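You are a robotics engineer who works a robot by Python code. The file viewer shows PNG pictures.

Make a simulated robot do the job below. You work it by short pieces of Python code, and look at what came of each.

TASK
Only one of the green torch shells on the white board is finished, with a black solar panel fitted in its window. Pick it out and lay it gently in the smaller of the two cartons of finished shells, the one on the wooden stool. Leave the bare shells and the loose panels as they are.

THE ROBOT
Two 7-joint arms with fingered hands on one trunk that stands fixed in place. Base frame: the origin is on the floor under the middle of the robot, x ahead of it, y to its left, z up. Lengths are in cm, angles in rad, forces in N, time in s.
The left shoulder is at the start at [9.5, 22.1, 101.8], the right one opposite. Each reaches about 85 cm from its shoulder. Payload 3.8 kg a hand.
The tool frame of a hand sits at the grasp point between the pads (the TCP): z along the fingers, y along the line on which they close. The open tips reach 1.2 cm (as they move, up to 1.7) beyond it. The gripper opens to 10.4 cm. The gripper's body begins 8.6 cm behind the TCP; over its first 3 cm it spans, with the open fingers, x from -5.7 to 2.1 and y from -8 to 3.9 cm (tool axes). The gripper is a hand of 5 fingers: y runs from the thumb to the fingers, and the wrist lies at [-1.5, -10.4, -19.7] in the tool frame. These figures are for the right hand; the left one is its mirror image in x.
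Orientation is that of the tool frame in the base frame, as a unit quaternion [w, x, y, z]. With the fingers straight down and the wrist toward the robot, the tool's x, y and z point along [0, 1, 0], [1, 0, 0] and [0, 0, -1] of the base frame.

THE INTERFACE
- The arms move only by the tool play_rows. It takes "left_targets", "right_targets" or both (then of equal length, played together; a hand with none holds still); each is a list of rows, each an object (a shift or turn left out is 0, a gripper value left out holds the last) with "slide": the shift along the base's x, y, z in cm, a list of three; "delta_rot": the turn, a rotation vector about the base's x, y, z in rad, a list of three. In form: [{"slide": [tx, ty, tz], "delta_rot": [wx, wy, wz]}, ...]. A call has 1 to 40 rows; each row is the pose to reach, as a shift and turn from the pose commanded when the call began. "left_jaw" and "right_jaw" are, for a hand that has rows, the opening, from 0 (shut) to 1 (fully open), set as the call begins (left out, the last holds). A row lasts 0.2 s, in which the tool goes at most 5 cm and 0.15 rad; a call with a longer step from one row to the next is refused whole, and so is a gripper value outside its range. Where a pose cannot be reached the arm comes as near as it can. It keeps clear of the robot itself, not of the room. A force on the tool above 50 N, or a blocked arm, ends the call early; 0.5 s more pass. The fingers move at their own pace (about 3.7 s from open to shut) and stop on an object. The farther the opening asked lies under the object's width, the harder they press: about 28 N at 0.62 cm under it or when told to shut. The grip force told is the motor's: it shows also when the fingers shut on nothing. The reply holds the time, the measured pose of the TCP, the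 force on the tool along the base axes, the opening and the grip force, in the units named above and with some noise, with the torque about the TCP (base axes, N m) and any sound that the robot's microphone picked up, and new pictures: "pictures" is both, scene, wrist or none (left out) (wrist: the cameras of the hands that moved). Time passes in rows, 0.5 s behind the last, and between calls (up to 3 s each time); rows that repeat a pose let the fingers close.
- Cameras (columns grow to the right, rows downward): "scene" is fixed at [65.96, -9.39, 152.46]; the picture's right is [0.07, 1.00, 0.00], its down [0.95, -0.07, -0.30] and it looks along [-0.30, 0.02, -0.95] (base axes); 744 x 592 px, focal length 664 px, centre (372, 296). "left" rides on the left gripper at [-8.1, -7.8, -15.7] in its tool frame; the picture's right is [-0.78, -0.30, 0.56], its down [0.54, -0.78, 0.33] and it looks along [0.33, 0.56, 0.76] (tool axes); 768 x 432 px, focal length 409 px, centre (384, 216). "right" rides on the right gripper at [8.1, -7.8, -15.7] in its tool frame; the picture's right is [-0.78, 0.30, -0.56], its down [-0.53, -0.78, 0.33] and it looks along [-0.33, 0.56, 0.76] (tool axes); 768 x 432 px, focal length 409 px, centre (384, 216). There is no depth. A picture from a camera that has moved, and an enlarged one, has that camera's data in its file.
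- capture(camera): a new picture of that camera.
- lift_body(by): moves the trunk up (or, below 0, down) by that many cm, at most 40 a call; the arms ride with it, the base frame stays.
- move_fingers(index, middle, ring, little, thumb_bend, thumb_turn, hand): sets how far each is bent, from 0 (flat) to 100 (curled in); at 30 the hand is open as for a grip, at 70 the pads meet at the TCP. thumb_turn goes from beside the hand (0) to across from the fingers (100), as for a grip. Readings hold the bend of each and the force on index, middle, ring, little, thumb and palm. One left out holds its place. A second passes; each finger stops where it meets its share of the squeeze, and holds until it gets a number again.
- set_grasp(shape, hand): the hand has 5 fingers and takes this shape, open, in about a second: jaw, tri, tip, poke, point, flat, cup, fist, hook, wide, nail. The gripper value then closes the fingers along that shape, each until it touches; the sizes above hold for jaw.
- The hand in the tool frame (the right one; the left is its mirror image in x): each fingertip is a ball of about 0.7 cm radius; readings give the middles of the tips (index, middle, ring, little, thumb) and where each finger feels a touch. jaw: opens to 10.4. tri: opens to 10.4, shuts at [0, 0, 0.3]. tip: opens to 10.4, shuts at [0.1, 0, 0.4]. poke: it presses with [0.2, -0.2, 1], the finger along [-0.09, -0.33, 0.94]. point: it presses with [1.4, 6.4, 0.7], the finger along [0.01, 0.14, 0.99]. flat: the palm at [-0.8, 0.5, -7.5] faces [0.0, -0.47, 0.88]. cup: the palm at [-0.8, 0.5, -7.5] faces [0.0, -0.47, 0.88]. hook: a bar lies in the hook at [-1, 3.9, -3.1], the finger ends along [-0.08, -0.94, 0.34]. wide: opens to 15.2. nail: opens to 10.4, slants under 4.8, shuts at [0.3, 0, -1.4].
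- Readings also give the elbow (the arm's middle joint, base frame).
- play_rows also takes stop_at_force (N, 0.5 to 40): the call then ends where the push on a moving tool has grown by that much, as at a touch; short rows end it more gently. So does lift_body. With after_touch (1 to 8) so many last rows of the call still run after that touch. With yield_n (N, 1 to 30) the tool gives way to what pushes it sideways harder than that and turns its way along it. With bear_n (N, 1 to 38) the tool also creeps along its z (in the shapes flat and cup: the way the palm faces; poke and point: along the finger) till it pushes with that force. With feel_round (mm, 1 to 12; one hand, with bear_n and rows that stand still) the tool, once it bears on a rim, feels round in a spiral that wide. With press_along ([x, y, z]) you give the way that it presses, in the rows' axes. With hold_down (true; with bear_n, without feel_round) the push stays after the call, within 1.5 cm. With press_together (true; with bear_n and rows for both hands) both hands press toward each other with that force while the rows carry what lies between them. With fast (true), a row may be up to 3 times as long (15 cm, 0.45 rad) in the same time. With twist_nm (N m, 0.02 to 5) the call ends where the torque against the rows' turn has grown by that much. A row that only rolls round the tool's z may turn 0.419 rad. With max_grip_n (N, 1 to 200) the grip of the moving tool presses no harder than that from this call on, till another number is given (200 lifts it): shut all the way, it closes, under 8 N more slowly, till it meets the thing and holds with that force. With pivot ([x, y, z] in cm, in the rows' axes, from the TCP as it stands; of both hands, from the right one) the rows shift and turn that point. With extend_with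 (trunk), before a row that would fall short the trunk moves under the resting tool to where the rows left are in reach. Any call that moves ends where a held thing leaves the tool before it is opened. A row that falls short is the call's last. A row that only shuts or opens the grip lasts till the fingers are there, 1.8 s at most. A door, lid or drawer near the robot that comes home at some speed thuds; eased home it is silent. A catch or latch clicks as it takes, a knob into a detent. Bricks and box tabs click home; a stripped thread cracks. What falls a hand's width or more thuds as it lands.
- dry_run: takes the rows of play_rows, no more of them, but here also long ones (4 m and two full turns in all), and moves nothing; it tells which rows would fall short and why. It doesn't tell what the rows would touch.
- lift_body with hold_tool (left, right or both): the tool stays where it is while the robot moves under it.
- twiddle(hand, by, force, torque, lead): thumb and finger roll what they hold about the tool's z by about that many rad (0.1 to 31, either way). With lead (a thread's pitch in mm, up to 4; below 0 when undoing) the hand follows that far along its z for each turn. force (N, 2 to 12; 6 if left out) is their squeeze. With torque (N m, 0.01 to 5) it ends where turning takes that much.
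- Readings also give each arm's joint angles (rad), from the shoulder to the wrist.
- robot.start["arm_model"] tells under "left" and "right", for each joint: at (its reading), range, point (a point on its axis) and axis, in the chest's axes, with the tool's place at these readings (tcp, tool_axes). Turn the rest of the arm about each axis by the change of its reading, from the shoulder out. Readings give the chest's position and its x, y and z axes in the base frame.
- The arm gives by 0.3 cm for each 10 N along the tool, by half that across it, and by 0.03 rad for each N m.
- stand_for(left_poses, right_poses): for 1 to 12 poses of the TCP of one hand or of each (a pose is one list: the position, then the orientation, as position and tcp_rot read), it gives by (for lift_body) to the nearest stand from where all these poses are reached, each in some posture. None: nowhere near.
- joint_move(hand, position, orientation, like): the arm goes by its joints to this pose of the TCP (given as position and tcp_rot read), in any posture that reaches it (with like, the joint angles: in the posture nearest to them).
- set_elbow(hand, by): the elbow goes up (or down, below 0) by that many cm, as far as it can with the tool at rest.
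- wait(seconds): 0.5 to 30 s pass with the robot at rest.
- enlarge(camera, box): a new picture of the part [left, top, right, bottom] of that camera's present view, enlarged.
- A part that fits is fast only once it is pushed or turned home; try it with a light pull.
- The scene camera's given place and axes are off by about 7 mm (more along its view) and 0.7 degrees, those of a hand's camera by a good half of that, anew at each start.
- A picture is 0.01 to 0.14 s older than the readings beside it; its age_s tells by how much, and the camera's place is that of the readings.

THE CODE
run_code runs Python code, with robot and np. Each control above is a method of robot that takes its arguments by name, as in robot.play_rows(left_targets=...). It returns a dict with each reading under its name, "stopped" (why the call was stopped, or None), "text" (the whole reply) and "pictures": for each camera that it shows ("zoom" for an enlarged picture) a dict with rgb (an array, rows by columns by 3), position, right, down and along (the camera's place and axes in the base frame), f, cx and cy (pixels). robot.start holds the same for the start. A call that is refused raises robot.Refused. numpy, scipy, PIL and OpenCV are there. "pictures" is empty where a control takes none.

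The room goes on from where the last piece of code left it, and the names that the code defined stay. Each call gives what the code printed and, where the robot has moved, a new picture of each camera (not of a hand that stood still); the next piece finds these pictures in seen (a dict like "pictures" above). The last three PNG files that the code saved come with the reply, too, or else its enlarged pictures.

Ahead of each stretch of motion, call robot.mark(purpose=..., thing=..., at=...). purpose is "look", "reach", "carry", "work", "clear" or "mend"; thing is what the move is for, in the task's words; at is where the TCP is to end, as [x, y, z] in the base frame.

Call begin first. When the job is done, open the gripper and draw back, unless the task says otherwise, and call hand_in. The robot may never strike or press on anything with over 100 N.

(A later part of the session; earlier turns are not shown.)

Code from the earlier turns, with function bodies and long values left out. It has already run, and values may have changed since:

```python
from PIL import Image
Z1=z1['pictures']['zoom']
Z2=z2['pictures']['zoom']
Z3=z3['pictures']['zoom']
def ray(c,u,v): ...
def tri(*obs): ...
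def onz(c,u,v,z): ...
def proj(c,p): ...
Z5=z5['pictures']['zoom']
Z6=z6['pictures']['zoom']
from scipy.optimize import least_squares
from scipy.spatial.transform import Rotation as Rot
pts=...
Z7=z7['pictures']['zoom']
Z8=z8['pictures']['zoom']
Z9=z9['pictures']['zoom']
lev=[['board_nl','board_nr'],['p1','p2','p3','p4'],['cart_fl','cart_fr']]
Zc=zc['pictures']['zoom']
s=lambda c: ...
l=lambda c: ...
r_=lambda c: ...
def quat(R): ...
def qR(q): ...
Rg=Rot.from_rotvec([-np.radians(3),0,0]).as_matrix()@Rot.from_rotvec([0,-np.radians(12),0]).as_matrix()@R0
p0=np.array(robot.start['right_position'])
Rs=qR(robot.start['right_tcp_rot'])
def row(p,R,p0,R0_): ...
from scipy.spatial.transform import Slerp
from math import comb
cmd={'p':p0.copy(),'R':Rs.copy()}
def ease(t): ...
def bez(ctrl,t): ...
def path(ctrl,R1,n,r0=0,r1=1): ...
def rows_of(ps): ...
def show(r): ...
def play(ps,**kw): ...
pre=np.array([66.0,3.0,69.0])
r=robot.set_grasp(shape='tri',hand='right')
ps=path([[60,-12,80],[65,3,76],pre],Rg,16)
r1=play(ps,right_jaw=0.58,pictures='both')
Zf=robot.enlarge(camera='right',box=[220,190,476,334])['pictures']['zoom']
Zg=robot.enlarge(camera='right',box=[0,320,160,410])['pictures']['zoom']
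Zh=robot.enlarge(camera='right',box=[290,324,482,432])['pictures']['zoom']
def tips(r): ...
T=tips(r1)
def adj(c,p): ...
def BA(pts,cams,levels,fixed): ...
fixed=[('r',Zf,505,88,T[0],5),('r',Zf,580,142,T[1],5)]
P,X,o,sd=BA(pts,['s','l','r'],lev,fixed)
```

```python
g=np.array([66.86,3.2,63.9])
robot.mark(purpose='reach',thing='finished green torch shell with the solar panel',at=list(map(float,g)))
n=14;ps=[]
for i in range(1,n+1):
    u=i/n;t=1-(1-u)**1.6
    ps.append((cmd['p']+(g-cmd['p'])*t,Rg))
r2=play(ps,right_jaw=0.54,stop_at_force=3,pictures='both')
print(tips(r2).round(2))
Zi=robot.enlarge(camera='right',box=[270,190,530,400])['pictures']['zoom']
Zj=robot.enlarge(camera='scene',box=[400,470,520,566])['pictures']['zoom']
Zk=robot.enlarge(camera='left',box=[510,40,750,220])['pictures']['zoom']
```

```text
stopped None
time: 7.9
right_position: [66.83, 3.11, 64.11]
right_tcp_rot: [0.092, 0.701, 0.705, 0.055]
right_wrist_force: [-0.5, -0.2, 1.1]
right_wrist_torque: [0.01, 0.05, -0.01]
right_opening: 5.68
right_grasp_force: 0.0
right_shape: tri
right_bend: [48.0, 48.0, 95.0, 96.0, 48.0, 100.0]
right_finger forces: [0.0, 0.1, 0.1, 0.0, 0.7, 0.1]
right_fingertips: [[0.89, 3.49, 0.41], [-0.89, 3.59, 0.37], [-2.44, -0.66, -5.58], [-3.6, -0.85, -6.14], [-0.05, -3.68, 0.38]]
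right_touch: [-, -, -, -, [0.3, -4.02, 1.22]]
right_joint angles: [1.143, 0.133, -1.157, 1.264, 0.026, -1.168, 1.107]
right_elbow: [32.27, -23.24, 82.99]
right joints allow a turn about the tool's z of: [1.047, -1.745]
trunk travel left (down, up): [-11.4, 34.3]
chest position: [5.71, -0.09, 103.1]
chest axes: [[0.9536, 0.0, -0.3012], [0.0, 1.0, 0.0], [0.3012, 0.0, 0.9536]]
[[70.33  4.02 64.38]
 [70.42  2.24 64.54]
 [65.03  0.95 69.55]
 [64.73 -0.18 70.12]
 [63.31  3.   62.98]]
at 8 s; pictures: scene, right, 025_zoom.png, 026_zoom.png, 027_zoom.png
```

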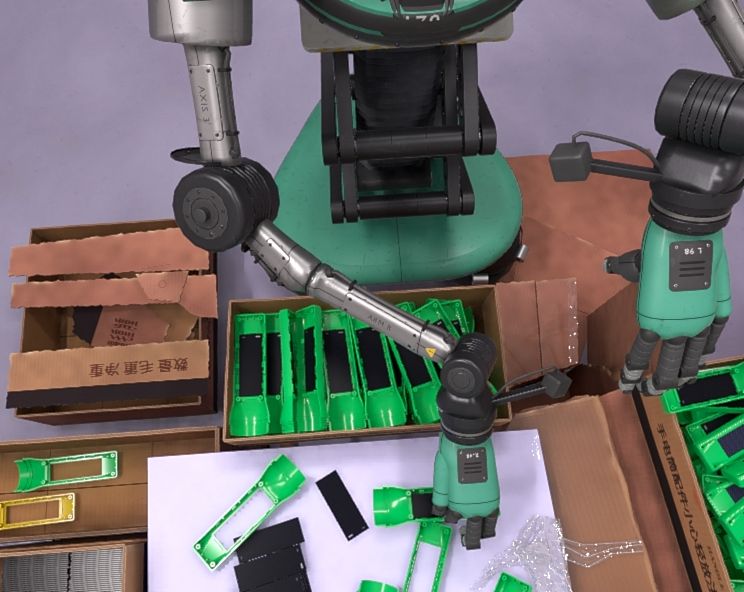

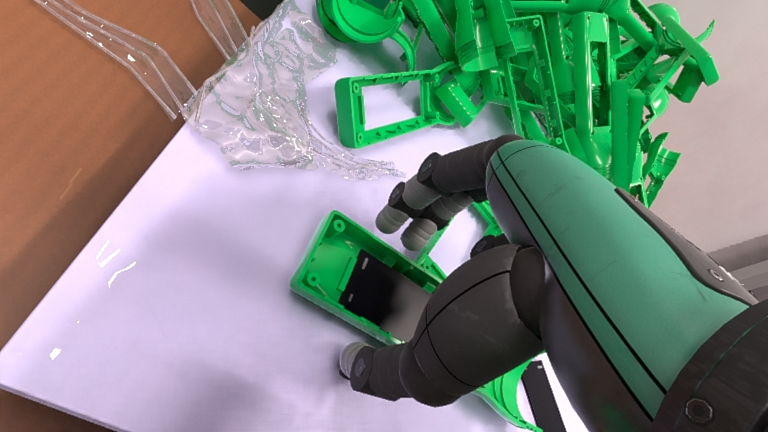

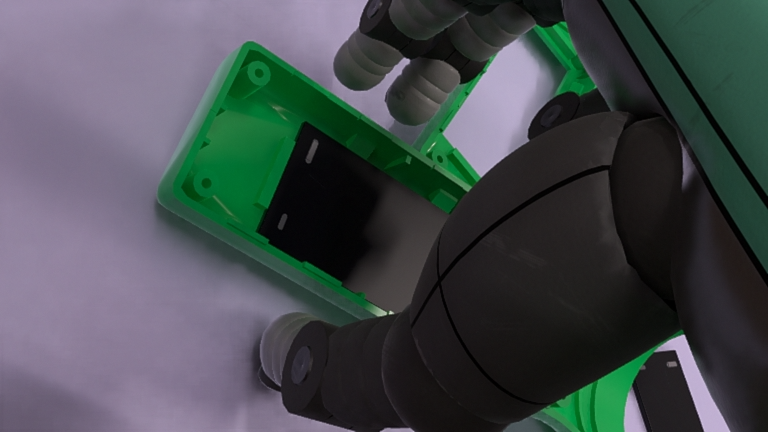

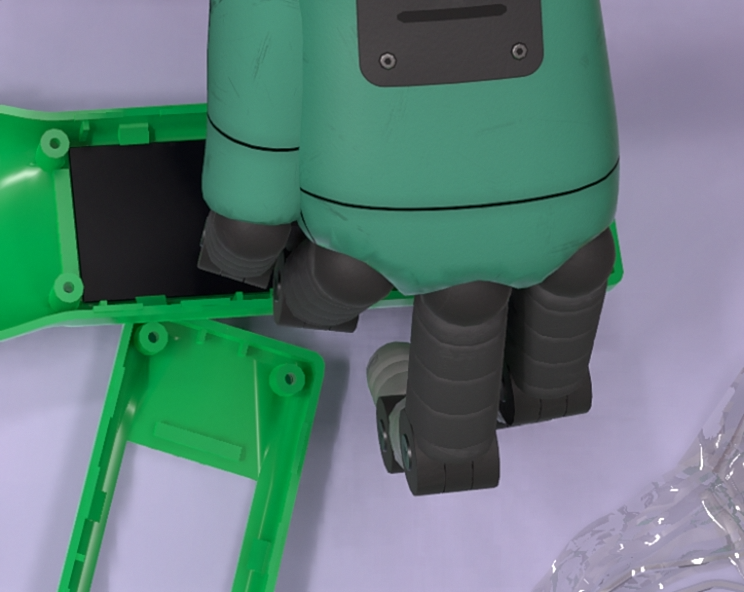

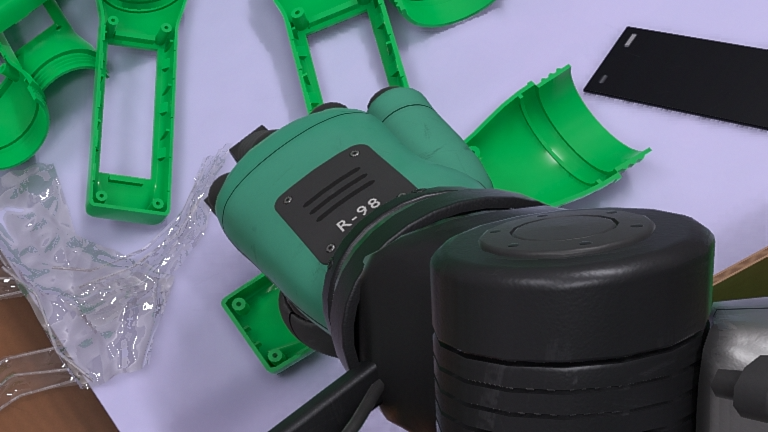

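```python
Rg2=Rot.from_rotvec([0,np.radians(2),0]).as_matrix()@Rg
g2=g+[0,0,-0.13]
robot.mark(purpose='reach',thing='finished green torch shell with the solar panel',at=list(map(float,g2)))
r3=play([(g2,Rg2)]*5,right_jaw=0.0,max_grip_n=9,pictures='both')
print(tips(r3).round(2))
Zi=robot.enlarge(camera='right',box=[270,190,530,400])['pictures']['zoom']
Zj=robot.enlarge(camera='scene',box=[360,460,520,580])['pictures']['zoom']
Zk=robot.enlarge(camera='left',box=[510,40,750,220])['pictures']['zoom']
```

```text
stopped None
time: 9.4
right_position: [66.68, 3.11, 63.71]
right_tcp_rot: [0.08, 0.702, 0.707, 0.041]
right_wrist_force: [-0.3, -1.5, 0.3]
right_mean force: [-0.11, -0.09, 0.46]
right_wrist_torque: [0.0, -0.02, 0.01]
right_opening: 3.91
right_grasp_force: 9.4
right_shape: tri
right_bend: [56.0, 56.0, 97.0, 98.0, 54.0, 100.0]
right_finger forces: [3.8, 3.5, 0.0, 0.1, 7.3, 0.1]
right_fingertips: [[0.93, 2.53, 0.4], [-0.95, 2.56, 0.37], [-2.45, -0.7, -5.9], [-3.59, -0.79, -6.5], [0.02, -2.74, 0.34]]
right_touch: [[0.91, 1.99, 0.39], [-0.93, 2.03, 0.45], -, -, [0.09, -2.22, 0.2]]
right_joint angles: [1.152, 0.12, -1.143, 1.237, 0.068, -1.171, 1.075]
right_elbow: [32.4, -22.93, 83.35]
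right joints allow a turn about the tool's z of: [1.047, -1.745]
trunk travel left (down, up): [-11.4, 34.3]
chest position: [5.73, -0.08, 103.09]
chest axes: [[0.9535, 0.0, -0.3015], [0.0, 1.0, -0.0001], [0.3015, 0.0001, 0.9535]]
[[69.24  4.05 63.7 ]
 [69.27  2.17 63.83]
 [64.99  0.98 69.53]
 [64.8  -0.13 70.17]
 [64.04  3.08 62.91]]
at 9 s; pictures: scene, right, 030_zoom.png, 031_zoom.png, 032_zoom.png
```

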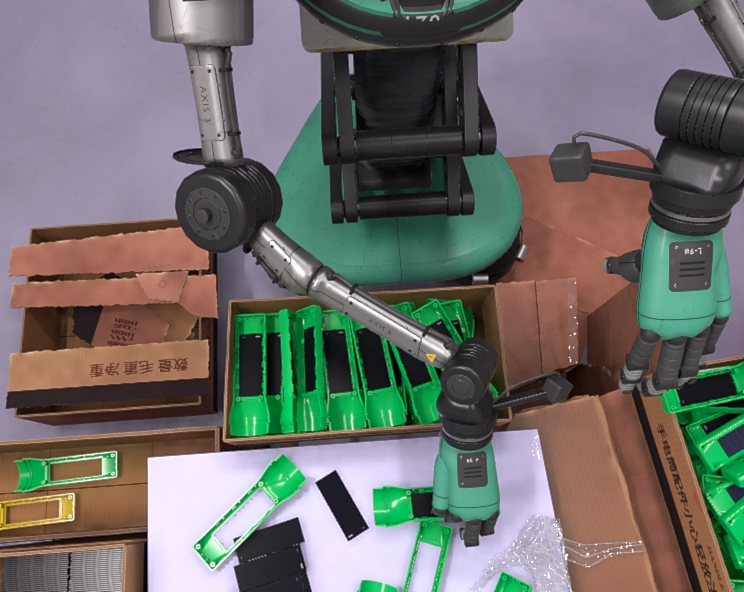

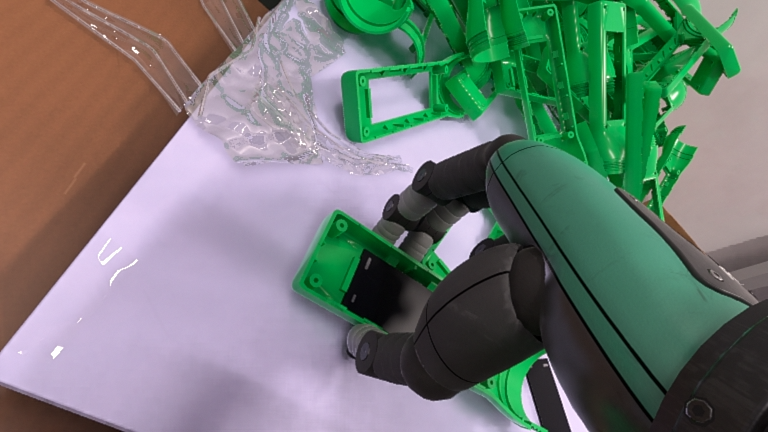

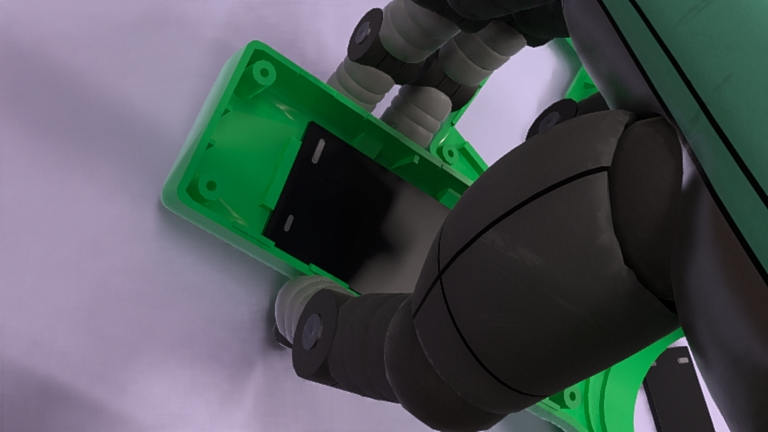

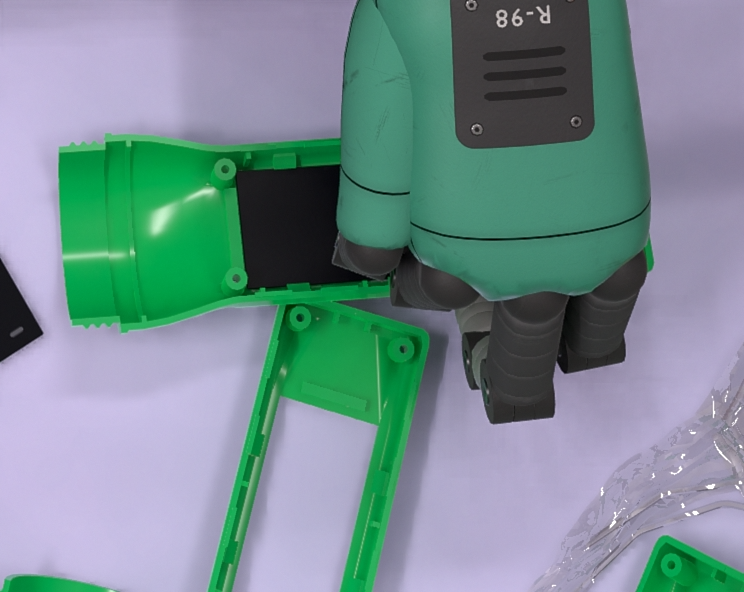

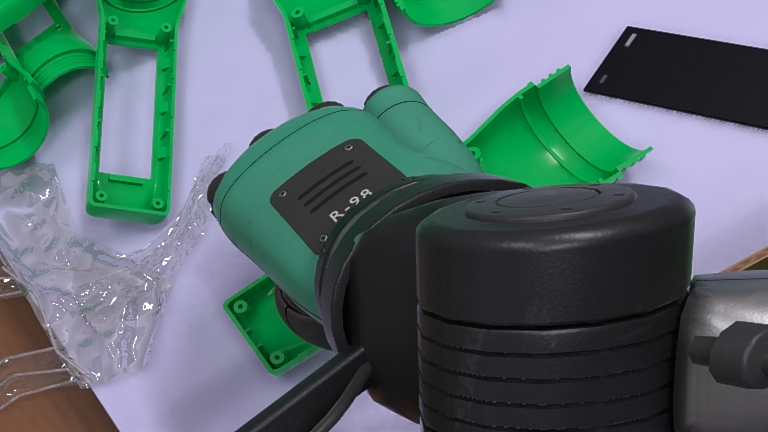

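```python
robot.mark(purpose='carry',thing='finished green torch shell, to the smaller carton on the stool',at=[44.0,-8.0,67.5])
ps=path([[66.86,3.2,68],[66.6,3.0,71],[65.0,1.5,72.0]],Rg2,9)
r4=play(ps,pictures='both')
Zi4=robot.enlarge(camera='right',box=[270,190,530,400])['pictures']['zoom']
Zj4=robot.enlarge(camera='scene',box=[340,450,500,570])['pictures']['zoom']
Zk4=robot.enlarge(camera='left',box=[500,0,768,200])['pictures']['zoom']
```

```text
stopped None
time: 11.8
right_position: [64.91, 1.39, 72.04]
right_tcp_rot: [0.078, 0.702, 0.707, 0.042]
right_wrist_force: [0.1, 0.4, -0.1]
right_wrist_torque: [0.06, 0.02, -0.01]
right_opening: 3.76
right_grasp_force: 8.9
right_shape: tri
right_bend: [56.0, 56.0, 100.0, 100.0, 55.0, 100.0]
right_finger forces: [3.9, 4.2, 0.0, 0.0, 8.2, 0.0]
right_fingertips: [[0.83, 2.44, 0.4], [-0.84, 2.46, 0.44], [-2.48, -0.48, -6.57], [-3.74, -0.65, -7.13], [-0.08, -2.75, 0.4]]
right_touch: [[0.83, 2.01, 0.36], [-0.85, 1.89, 0.36], -, -, [-0.01, -2.22, 0.26]]
right_joint angles: [1.196, 0.227, -1.079, 1.518, 0.159, -1.384, 1.011]
right_elbow: [33.1, -26.04, 84.73]
right joints allow a turn about the tool's z of: [1.047, -2.094]
trunk travel left (down, up): [-11.4, 34.3]
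chest position: [5.74, 0.01, 103.12]
chest axes: [[0.9538, 0.0, -0.3005], [0.0, 1.0, -0.0001], [0.3005, 0.0001, 0.9538]]
at 12 s; pictures: scene, right, 035_zoom.png, 036_zoom.png, 037_zoom.png
```

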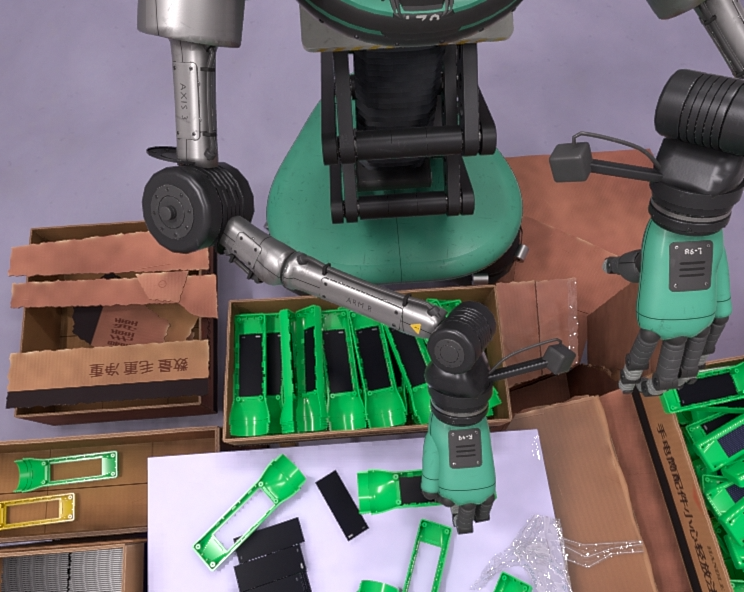

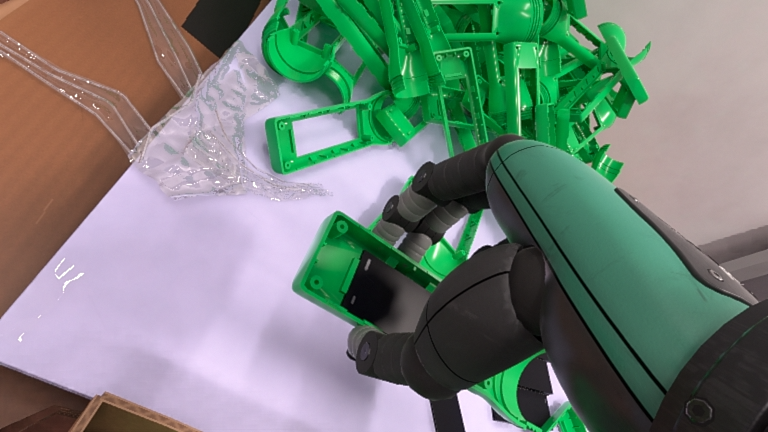

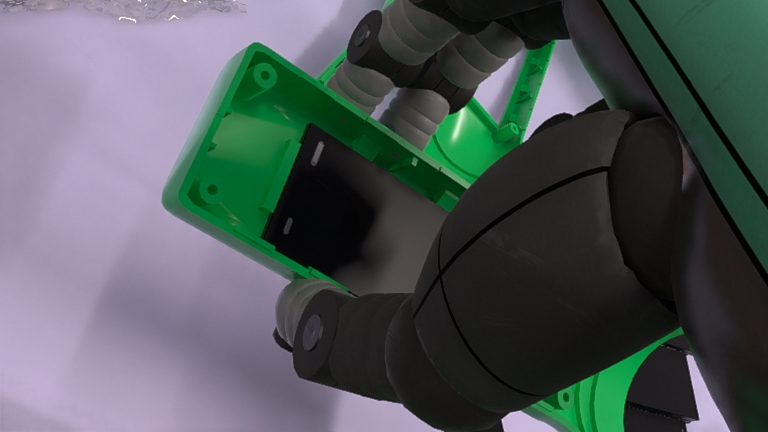

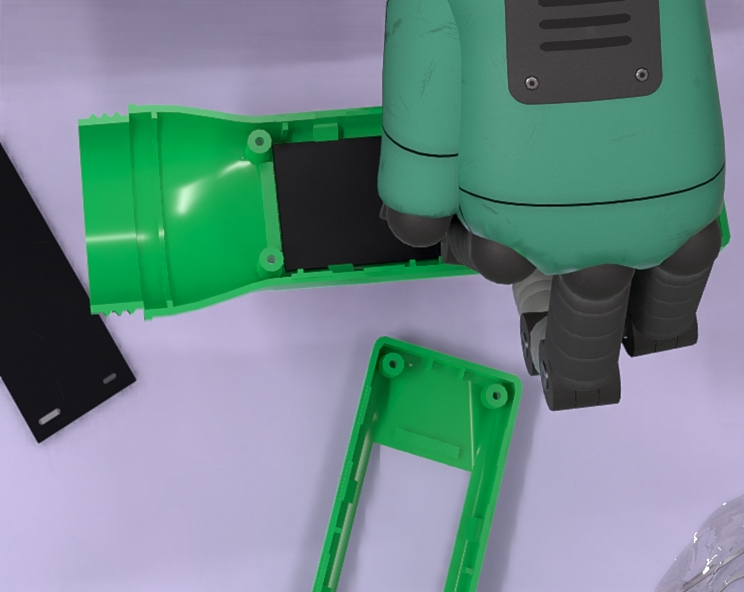

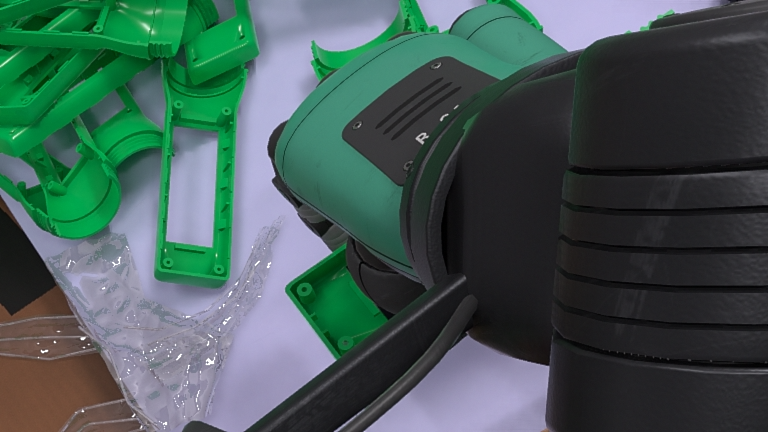

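```python
M={'tn':[0,-1.47,0],'tf':[0,1.47,0],'hn':[10.8,-1.47,0],'hf':[10.8,1.47,0],'cn':[15.3,-2.32,0.05],'cf':[15.3,2.32,0.05]}
def fit(obs,p,R):
    def res(x):
        RR=Rot.from_rotvec(x[3:]).as_matrix()@R
        return np.concatenate([(proj(c,x[:3]+RR@np.array(M[n]))-[u,v])/np.hypot(1.2,0.035*c['f']/np.linalg.norm(np.array(p)-c['position'])) for n,c,u,v in obs])
    o=least_squares(res,np.r_[p,0,0,0]);RR=Rot.from_rotvec(o.x[3:]).as_matrix()@R
    print('cost',round(o.cost,2),'p',o.x[:3].round(2),'yaw,pitch,roll',Rot.from_matrix(RR).as_euler('ZYX',degrees=True).round(1))
    return o.x[:3],RR
Rz=lambda d:Rot.from_euler('z',d,degrees=True).as_matrix()
ps_,Rs_=fit([('tn',r_(Zi4),212,190),('tf',r_(Zi4),264,75),('hn',r_(Zi4),566,397),('hn',s(Zj4),259,141),('hf',s(Zj4),271,259),('tf',l(Zk4),305,289),('tn',l(Zk4),346,343),('cn',s(Zj4),79,123),('cf',s(Zj4),91,311)],[65,5,72],Rz(-90))
pt=np.array(r4['right_position']);Rt=qR(r4['right_tcp_rot'])
pin=Rt.T@(ps_-pt);Rin=Rt.T@Rs_;print(pin.round(2),Rin.round(3))
Zm=robot.enlarge(camera='scene',box=[290,290,450,440])['pictures']['zoom']
a=Image.fromarray(Z3['rgb']).crop((560,280,768,432)).resize((832,608),Image.LANCZOS);a.save('a.png')
b=Image.fromarray(Z6['rgb']).crop((0,230,270,432)).resize((810,606),Image.LANCZOS);b.save('b.png')
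Image.fromarray(Zm['rgb']).save('c.png')
```

```text
cost 2.04 p [64.74  4.75 71.91] yaw,pitch,roll [-89.7  -1.4  12.4]
[ 3.36 -0.15 -0.07] [[-1.    -0.003 -0.026]
 [-0.002  0.999 -0.046]
 [ 0.027 -0.046 -0.999]]
at 12 s; pictures: a.png, b.png, c.png
```

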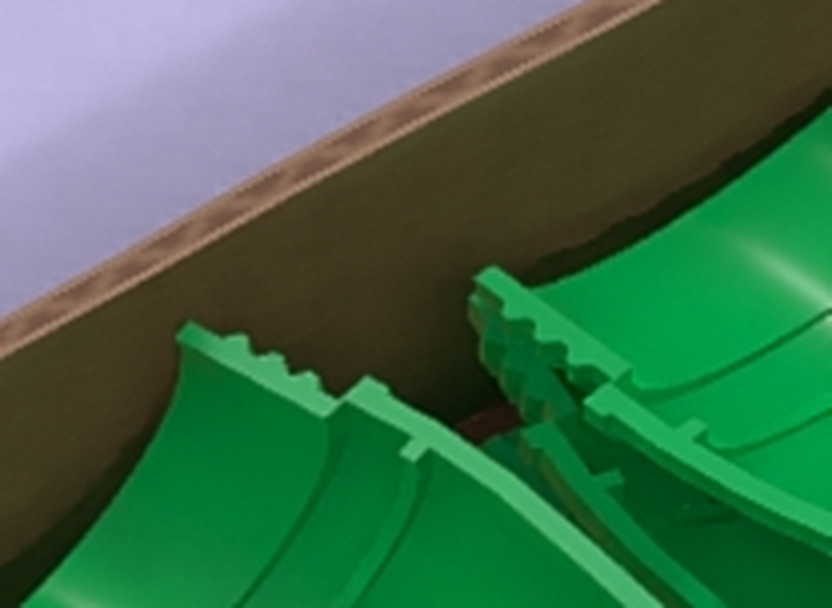

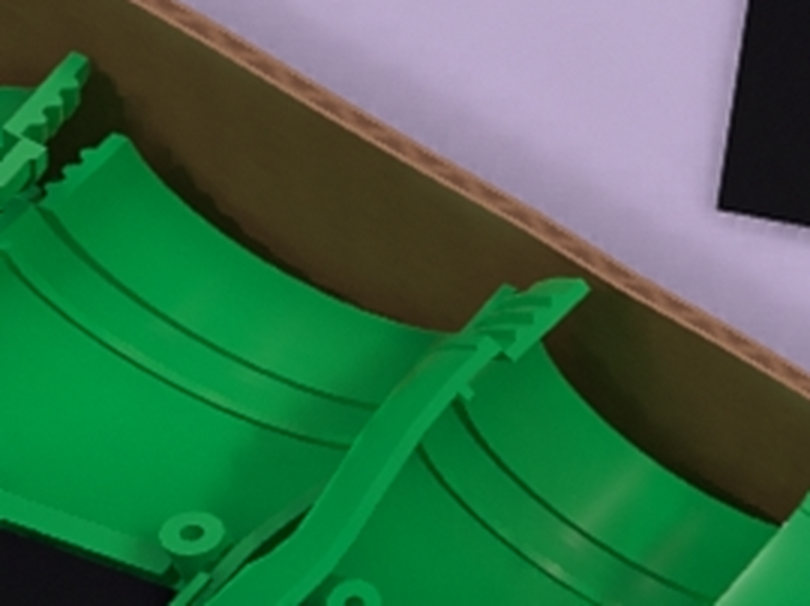

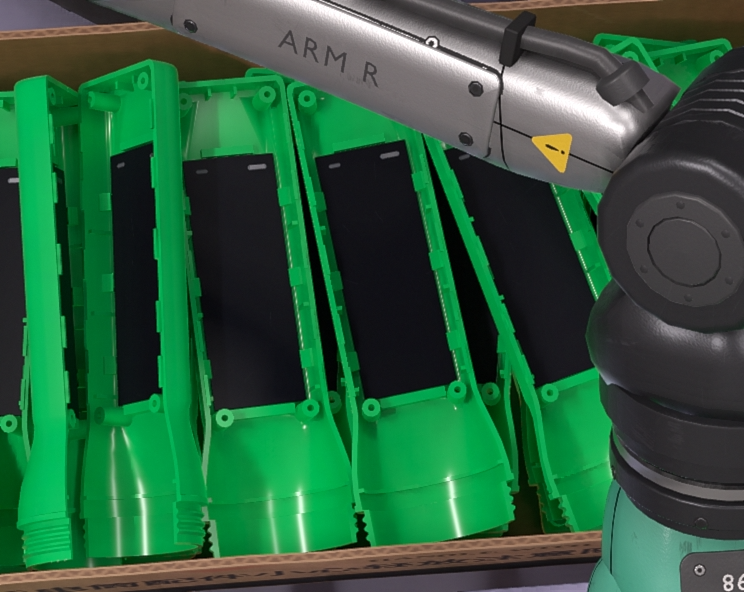

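```python
pC,RC=fit([('tn',s(Z7),44,144),('tf',s(Z7),120,128),('hn',s(Z7),102,425),('hf',s(Z7),181,408),('cf',s(Z7),231,527),('cf',l(Z3),681.3,347.5),('cn',s(Zm),372,546),('cn',r_(Z6),26,248.3)],[41,-8,66],Rz(7))
pD,RD=fit([('tf',s(Zm),266,95),('hn',s(Zm),224,418),('hf',s(Zm),309,409),('cf',s(Zm),355,542),('cf',r_(Z6),39.3,275),('hn',r_(Z6),63.7,407.7)],[41,-12,66],Rz(4))
pB,RB=fit([('tn',s(Z7),160,137),('tf',s(Z7),228,116),('hn',s(Z7),264,411),('hf',s(Z7),336,386),('hf',l(Z9),693,160),('hn',l(Z9),739,114),('cn',l(Z3),606.5,361.3)],[41,-4,66],Rz(15))
for n,(p,R) in {'C':(pC,RC),'D':(pD,RD),'B':(pB,RB)}.items():
    print(n,[(p+R@np.array(q)).round(1).tolist() for q in[[-.6,0,0],[3.4,-2.1,0],[3.4,2.1,0],[15.3,-2.4,0],[15.3,2.4,0]]])
print('inner walls',onz(s(Z8),600,33,67.7),onz(s(Zm),440,547,67.7),onz(s(Z7),80,72,67.7))
def tool_for(p,R):
    Rt=R@Rin.T;return np.array(p)-Rt@pin,Rt
Rsh=Rot.from_euler('ZYX',[7,-2,0],degrees=True).as_matrix()
pa,Ra=tool_for([41.1,-8.4,71.5],Rsh);pb,_=tool_for([41.1,-8.4,66.8],Rsh)
print(pa,Ra.T.round(3))
ps=path([[60,-2,74.5],[47,-8,75],pa],Ra,20)
print(robot.dry_run(right_targets=rows_of(ps+[(pb,Ra)]))['text'])
```

```text
cost 2.08 p [41.55 -8.34 66.19] yaw,pitch,roll [ 7.6  0.  -0.3]
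cost 1.12 p [ 41.61 -12.61  66.45] yaw,pitch,roll [  4.4   1.9 -14.5]
cost 1.15 p [41.69 -4.14 66.95] yaw,pitch,roll [ 16.4   3.2 -15.3]
C [[41.0, -8.4, 66.2], [45.2, -10.0, 66.2], [44.6, -5.8, 66.2], [57.0, -8.7, 66.2], [56.4, -3.9, 66.2]]
D [[41.0, -12.7, 66.5], [45.2, -14.4, 66.9], [44.8, -10.3, 65.8], [57.1, -13.8, 66.6], [56.7, -9.1, 65.4]]
B [[41.1, -4.3, 67.0], [45.5, -5.1, 67.3], [44.3, -1.3, 66.2], [57.0, -2.0, 66.7], [55.7, 2.4, 65.5]]
inner walls [39.36 -8.28 67.7 ] [57.29 -6.49 67.7 ] [39.48 -8.28 67.7 ]
[44.41464682 -7.83575745 71.63354416] [[-0.99  -0.125 -0.061]
 [-0.122  0.991 -0.047]
 [ 0.067 -0.039 -0.997]]
every row is in reach
right fingertips at the last pose, as now bent (base frame): [[43.2, -5.5, 66.4], [44.9, -5.3, 66.5], [46.4, -7.8, 73.6], [47.6, -7.8, 74.3], [44.7, -10.7, 66.8]]
at 12 s; pictures: scene
```

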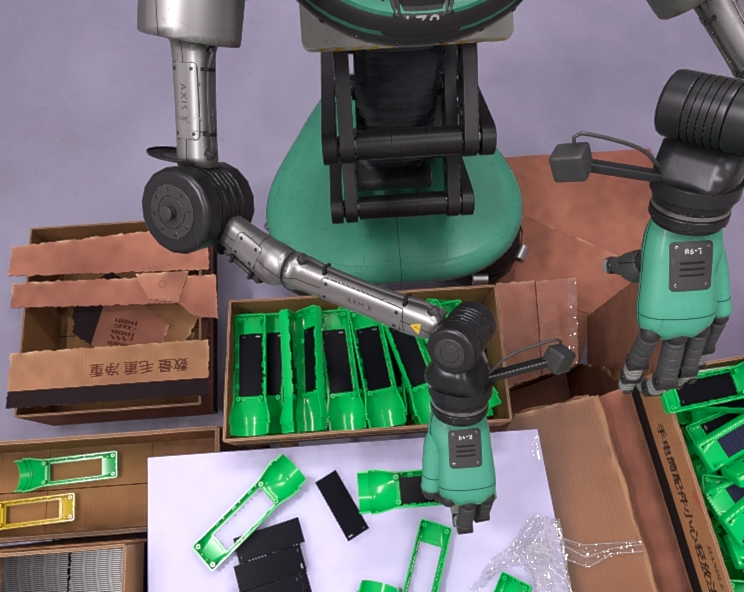

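```python
Rsh=Rot.from_euler('ZYX',[7.8,0,14],degrees=True).as_matrix()
pa,Ra=tool_for([41.3,-8.75,71.3],Rsh);pb,_=tool_for([41.3,-8.75,67.9],Rsh)
ps=path([[60,-2,74.5],[46,-8,75],pa],Ra,19)
d=robot.dry_run(right_targets=rows_of(ps+[(pb,Ra)]))['text'];print(d)
if 'every row is in reach' in d:
    robot.mark(purpose='carry',thing='finished green torch shell, to the smaller carton on the stool',at=list(map(float,pb)))
    r5=play(ps,pictures='both')
    Zi5=robot.enlarge(camera='right',box=[200,180,600,432])['pictures']['zoom']
    Zj5=robot.enlarge(camera='scene',box=[290,290,450,440])['pictures']['zoom']
    Zk5=robot.enlarge(camera='left',box=[600,130,768,300])['pictures']['zoom']
```

```text
every row is in reach
right fingertips at the last pose, as now bent (base frame): [[43.4, -5.8, 68.1], [45.1, -5.6, 68.1], [47.0, -9.7, 74.3], [48.2, -9.7, 74.9], [44.9, -10.9, 67.1]]
stopped None
time: 16.0
right_position: [44.4, -8.22, 71.3]
right_tcp_rot: [0.007, -0.067, 0.993, 0.101]
right_wrist_force: [0.3, -0.6, 0.5]
right_wrist_torque: [-0.02, 0.0, 0.01]
right_opening: 3.76
right_grasp_force: 9.2
right_shape: tri
right_bend: [56.0, 57.0, 100.0, 100.0, 55.0, 100.0]
right_finger forces: [4.1, 3.7, 0.0, 0.0, 7.7, 0.1]
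right_fingertips: [[0.84, 2.51, 0.41], [-0.84, 2.46, 0.44], [-2.47, -0.43, -6.54], [-3.74, -0.65, -7.13], [0.16, -2.73, 0.34]]
right_touch: [[0.95, 1.93, 0.42], [-0.88, 1.94, 0.43], -, -, [0.14, -2.2, 0.36]]
right_joint angles: [1.063, 0.967, -1.011, 1.939, 1.813, -1.059, -1.059]
right_elbow: [23.68, -44.57, 89.43]
right joints allow a turn about the tool's z of: [2.443, -2.618]
trunk travel left (down, up): [-11.4, 34.3]
chest position: [5.74, -0.0, 103.1]
chest axes: [[0.9537, 0.0, -0.3007], [0.0, 1.0, 0.0], [0.3007, 0.0, 0.9537]]
at 16 s; pictures: scene, right, 044_zoom.png, 045_zoom.png, 046_zoom.png
```

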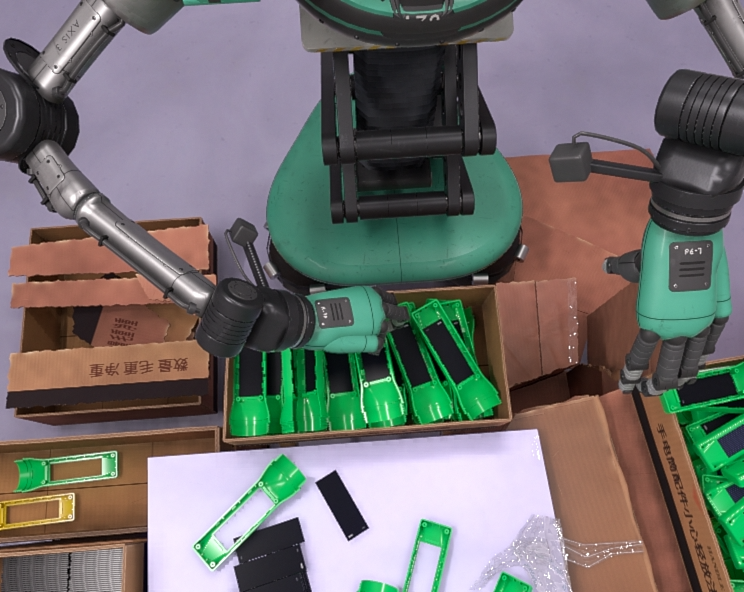

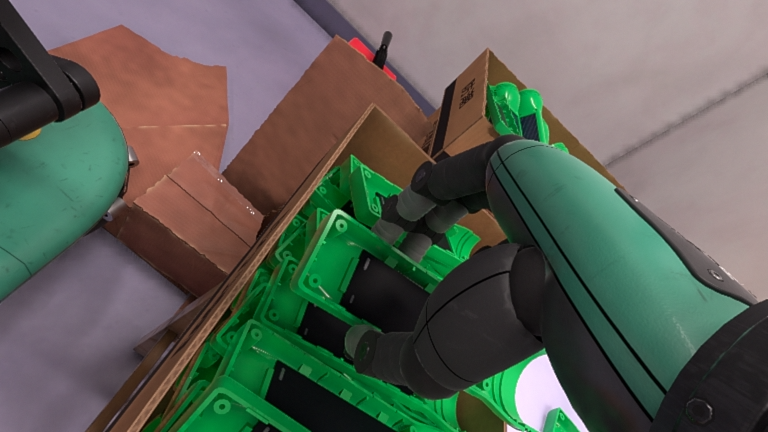

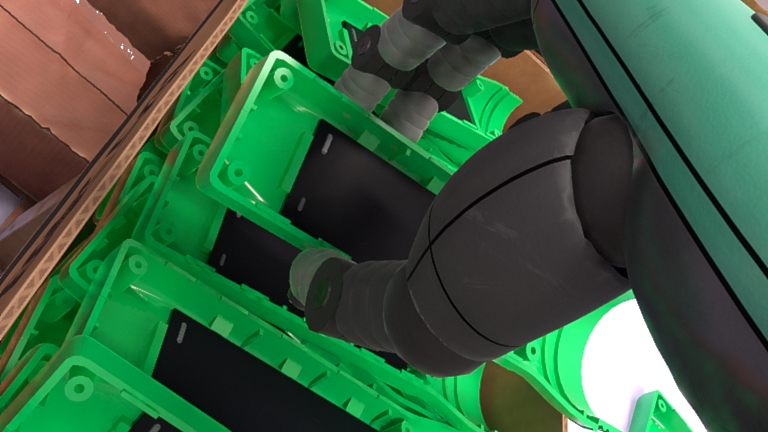

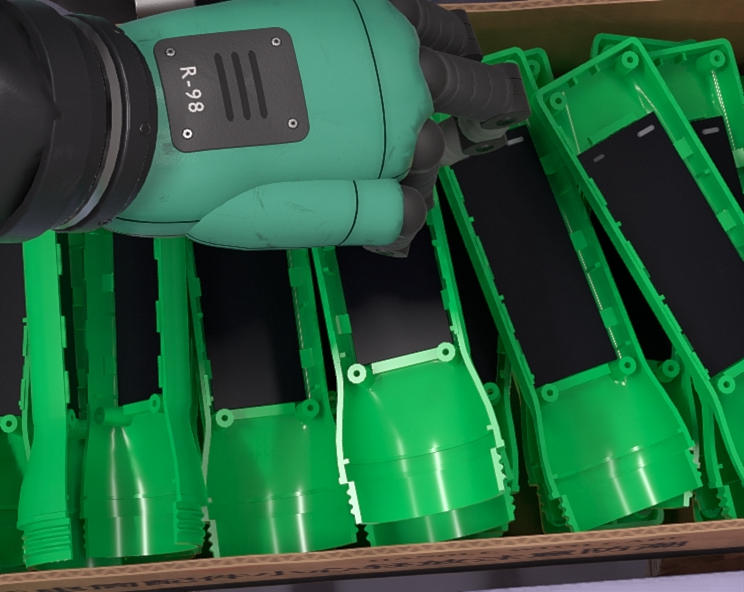

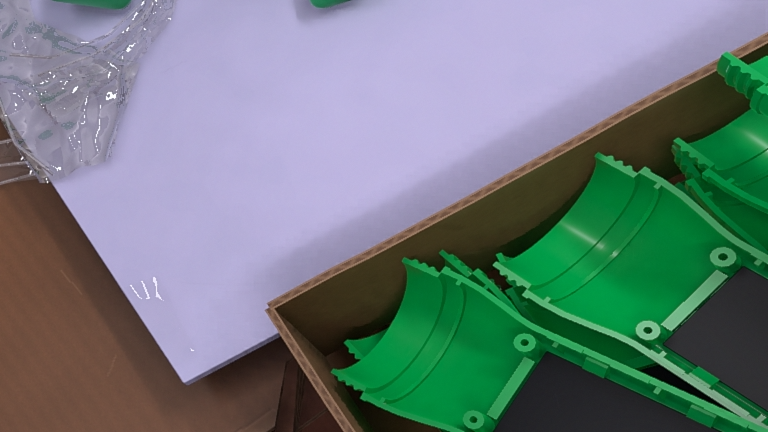

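```python
p5,R5=fit([('tn',r_(Zi5),239,173),('tf',r_(Zi5),283,77),('hn',s(Zj5),357,373),('hf',s(Zj5),445,352),('cn',s(Zj5),359,523),('cf',s(Zj5),502,489),('cf',l(Zk5),724,54)],[41.3,-8.7,71.3],Rsh)
pt=np.array(r5['right_position']);Rt=qR(r5['right_tcp_rot'])
print('pred',pt+Rt@pin,Rot.from_matrix(Rt@Rin).as_euler('ZYX',degrees=True),'cmd',cmd['p'])
print([(p5+R5@np.array(q)).round(1).tolist() for q in[[-.6,-2.1,0],[-.6,2.1,0],[15.3,-2.4,0],[15.3,2.4,0],[15.3,0,-2.4]]])
print('D tf',tri((s(Zm),266,95),(r_(Zi5),200,153)),pD+RD@M['tf'])
print('E tf',tri((s(Zm),142,80),(r_(Zi5),137,265)))
print('E rim corner',tri((s(Zm),152,64),(r_(Zi5),130,241)))
print('C tn',tri((s(Z7),44,144),(r_(Zi5),190,128)),pC+RC@M['tn'],proj(r_(Zi5),pC+RC@M['tn']))
print('B corner',tri((s(Z7),139,129),(r_(Zi5),247,50)),pB+RB@[-.55,-2,0],proj(r_(Zi5),pB+RB@[-.55,-2,0]))
print('wall',onz(r_(Zi5),130,172,67.7),onz(r_(Zi5),20,310,67.7), tri((s(Z2),665,110),(r_(seen['right']),373,103)))
```

```text
cost 0.86 p [41.22 -8.77 71.32] yaw,pitch,roll [ 7.4 -0.2 15. ]
pred [41.08952198 -8.82043629 71.24256466] [ 7.77004506 -0.05913403 14.17221541] cmd [44.61019868 -8.14766518 71.35352305]
[[40.9, -10.9, 70.8], [40.4, -6.8, 71.9], [56.7, -9.1, 70.8], [56.1, -4.5, 72.0], [56.3, -6.2, 69.1]]
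D tf (array([ 41.48, -10.47,  69.87]), [1.21, 1.21]) [ 41.49273347 -11.19584     66.08087069]
E tf (array([ 41.2 , -14.37,  70.9 ]), [1.08, 1.08])
E rim corner (array([ 40.75, -14.08,  71.11]), [1.03, 1.03])
C tn (array([41.24, -9.13, 68.61]), [1.32, 1.32]) [41.73973334 -9.79836006 66.20043651] [169.83719108 229.31931212]
B corner (array([41.19, -5.79, 69.22]), [1.16, 1.16]) [41.73769257 -6.14244033 67.51149006] [241.54985704 126.30430498]
wall [39.62 -9.95 67.7 ] [ 39.37 -14.39  67.7 ] (array([39.39,  9.57, 67.83]), [0.04, 0.04])
at 16 s; pictures: none, as the robot has not moved
```

```python
from PIL import ImageDraw
im=Image.fromarray(Zi5['rgb']).crop((0,0,460,432)).resize((1150,1080),Image.LANCZOS);dr=ImageDraw.Draw(im)
for n,(p,R,col) in {'C':(pC,RC,'red'),'D':(pD,RD,'yellow'),'B':(pB,RB,'blue')}.items():
    q=[tuple(2.5*proj(r_(Zi5),p+R@np.array(a))) for a in[[9,-2,0],[-.55,-2,0],[-.55,2,0],[9,2,0]]]
    dr.line(q,fill=col,width=2)
    for k in('tn','tf'):
        u,v=2.5*proj(r_(Zi5),p+R@M[k]);dr.ellipse([u-6,v-6,u+6,v+6],outline=col,width=2);dr.text((u+8,v),n+k,fill=col)
im.save('ov.png')
print('C tf',tri((s(Z7),120,128),(r_(Zi5),200,153)))
print('D tf',tri((s(Zm),266,95),(r_(Zi5),137,265)))
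print('E tf',tri((s(Zm),142,80),(r_(Zi5),80,390)))
print('E rim corner',tri((s(Zm),152,64),(r_(Zi5),76,340)))
```

```text
C tf (array([41.32, -6.91, 66.1 ]), [0.02, 0.02])
D tf (array([ 41.47, -11.21,  66.09]), [0.0, 0.0])
E tf (array([ 41.32, -15.3 ,  68.34]), [0.05, 0.05])
E rim corner (array([ 40.74, -14.76,  68.63]), [0.16, 0.16])
at 16 s; pictures: ov.png
```

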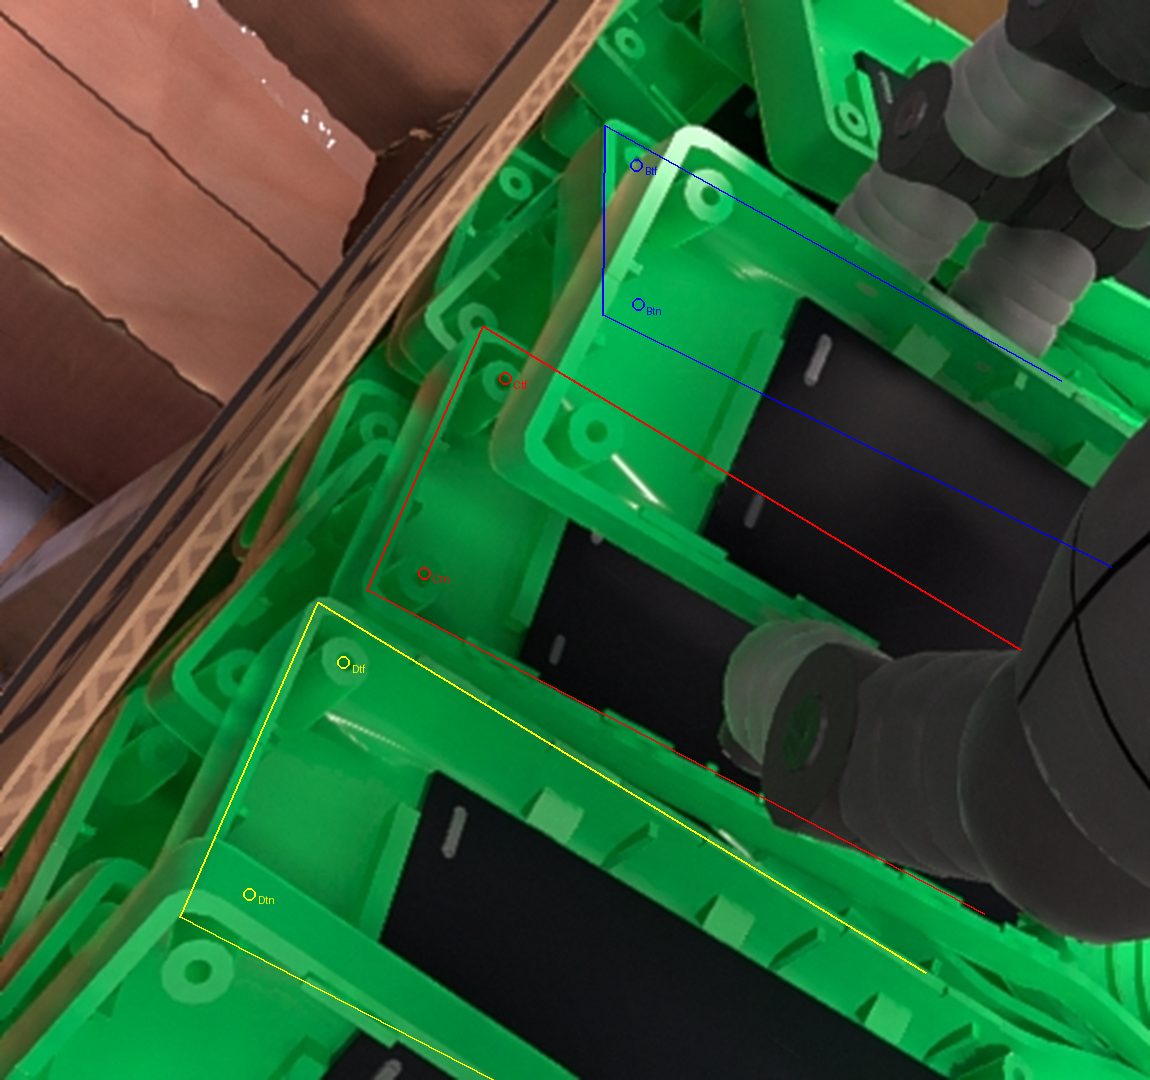

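```python
zs=[71.0,70.5,70.0,69.5,69.1,68.8,68.55,68.35,68.2,68.08,67.98,67.9,67.82,67.75]
ps=[(np.array([44.55,-8.15,z]),Ra) for z in zs]
robot.mark(purpose='carry',thing='finished green torch shell, to the smaller carton on the stool',at=[44.55,-8.15,67.75])
r6=play(ps,stop_at_force=1.5,pictures='both')
print(tips(r6).round(2))
Zi6=robot.enlarge(camera='right',box=[200,180,600,432])['pictures']['zoom']
Zj6=robot.enlarge(camera='scene',box=[290,290,450,440])['pictures']['zoom']
Zk6=robot.enlarge(camera='left',box=[600,130,768,300])['pictures']['zoom']
```

```text
stopped stopped in row 14 (right hand): the force on the tool changed by as much as was asked; the commanded pose now lies on the row's line, as far along as the tool got
time: 19.3
right_position: [44.52, -8.24, 68.04]
right_tcp_rot: [0.007, -0.067, 0.993, 0.1]
right_wrist_force: [-0.4, -0.1, -0.5]
right_wrist_torque: [0.01, 0.02, -0.02]
right_opening: 3.72
right_grasp_force: 8.9
right_shape: tri
right_bend: [56.0, 56.0, 100.0, 100.0, 55.0, 100.0]
right_finger forces: [4.0, 4.0, 0.0, 0.1, 8.2, 0.0]
right_fingertips: [[0.84, 2.51, 0.41], [-0.84, 2.46, 0.44], [-2.47, -0.43, -6.54], [-3.74, -0.65, -7.13], [0.05, -2.82, 0.31]]
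right_touch: [[0.88, 2.0, 0.37], [-0.85, 1.97, 0.37], -, -, [-0.06, -2.22, 0.31]]
right_joint angles: [1.011, 0.942, -1.03, 1.887, 1.787, -1.026, -1.121]
right_elbow: [23.17, -44.06, 88.16]
right joints allow a turn about the tool's z of: [2.443, -2.618]
trunk travel left (down, up): [-11.4, 34.2]
chest position: [5.74, -0.0, 103.1]
chest axes: [[0.9537, 0.0, -0.3008], [0.0, 1.0, 0.0], [0.3008, 0.0, 0.9537]]
stopped in row 14 (right hand): the force on the tool changed by as much as was asked; the commanded pose now lies on the row's line, as far along as the tool got
[[ 43.35  -5.83  68.11]
 [ 45.02  -5.65  68.12]
 [ 47.02  -9.64  74.43]
 [ 48.31  -9.8   75.  ]
 [ 44.85 -10.92  67.18]]
at 19 s; pictures: scene, right, 049_zoom.png, 050_zoom.png, 051_zoom.png
```

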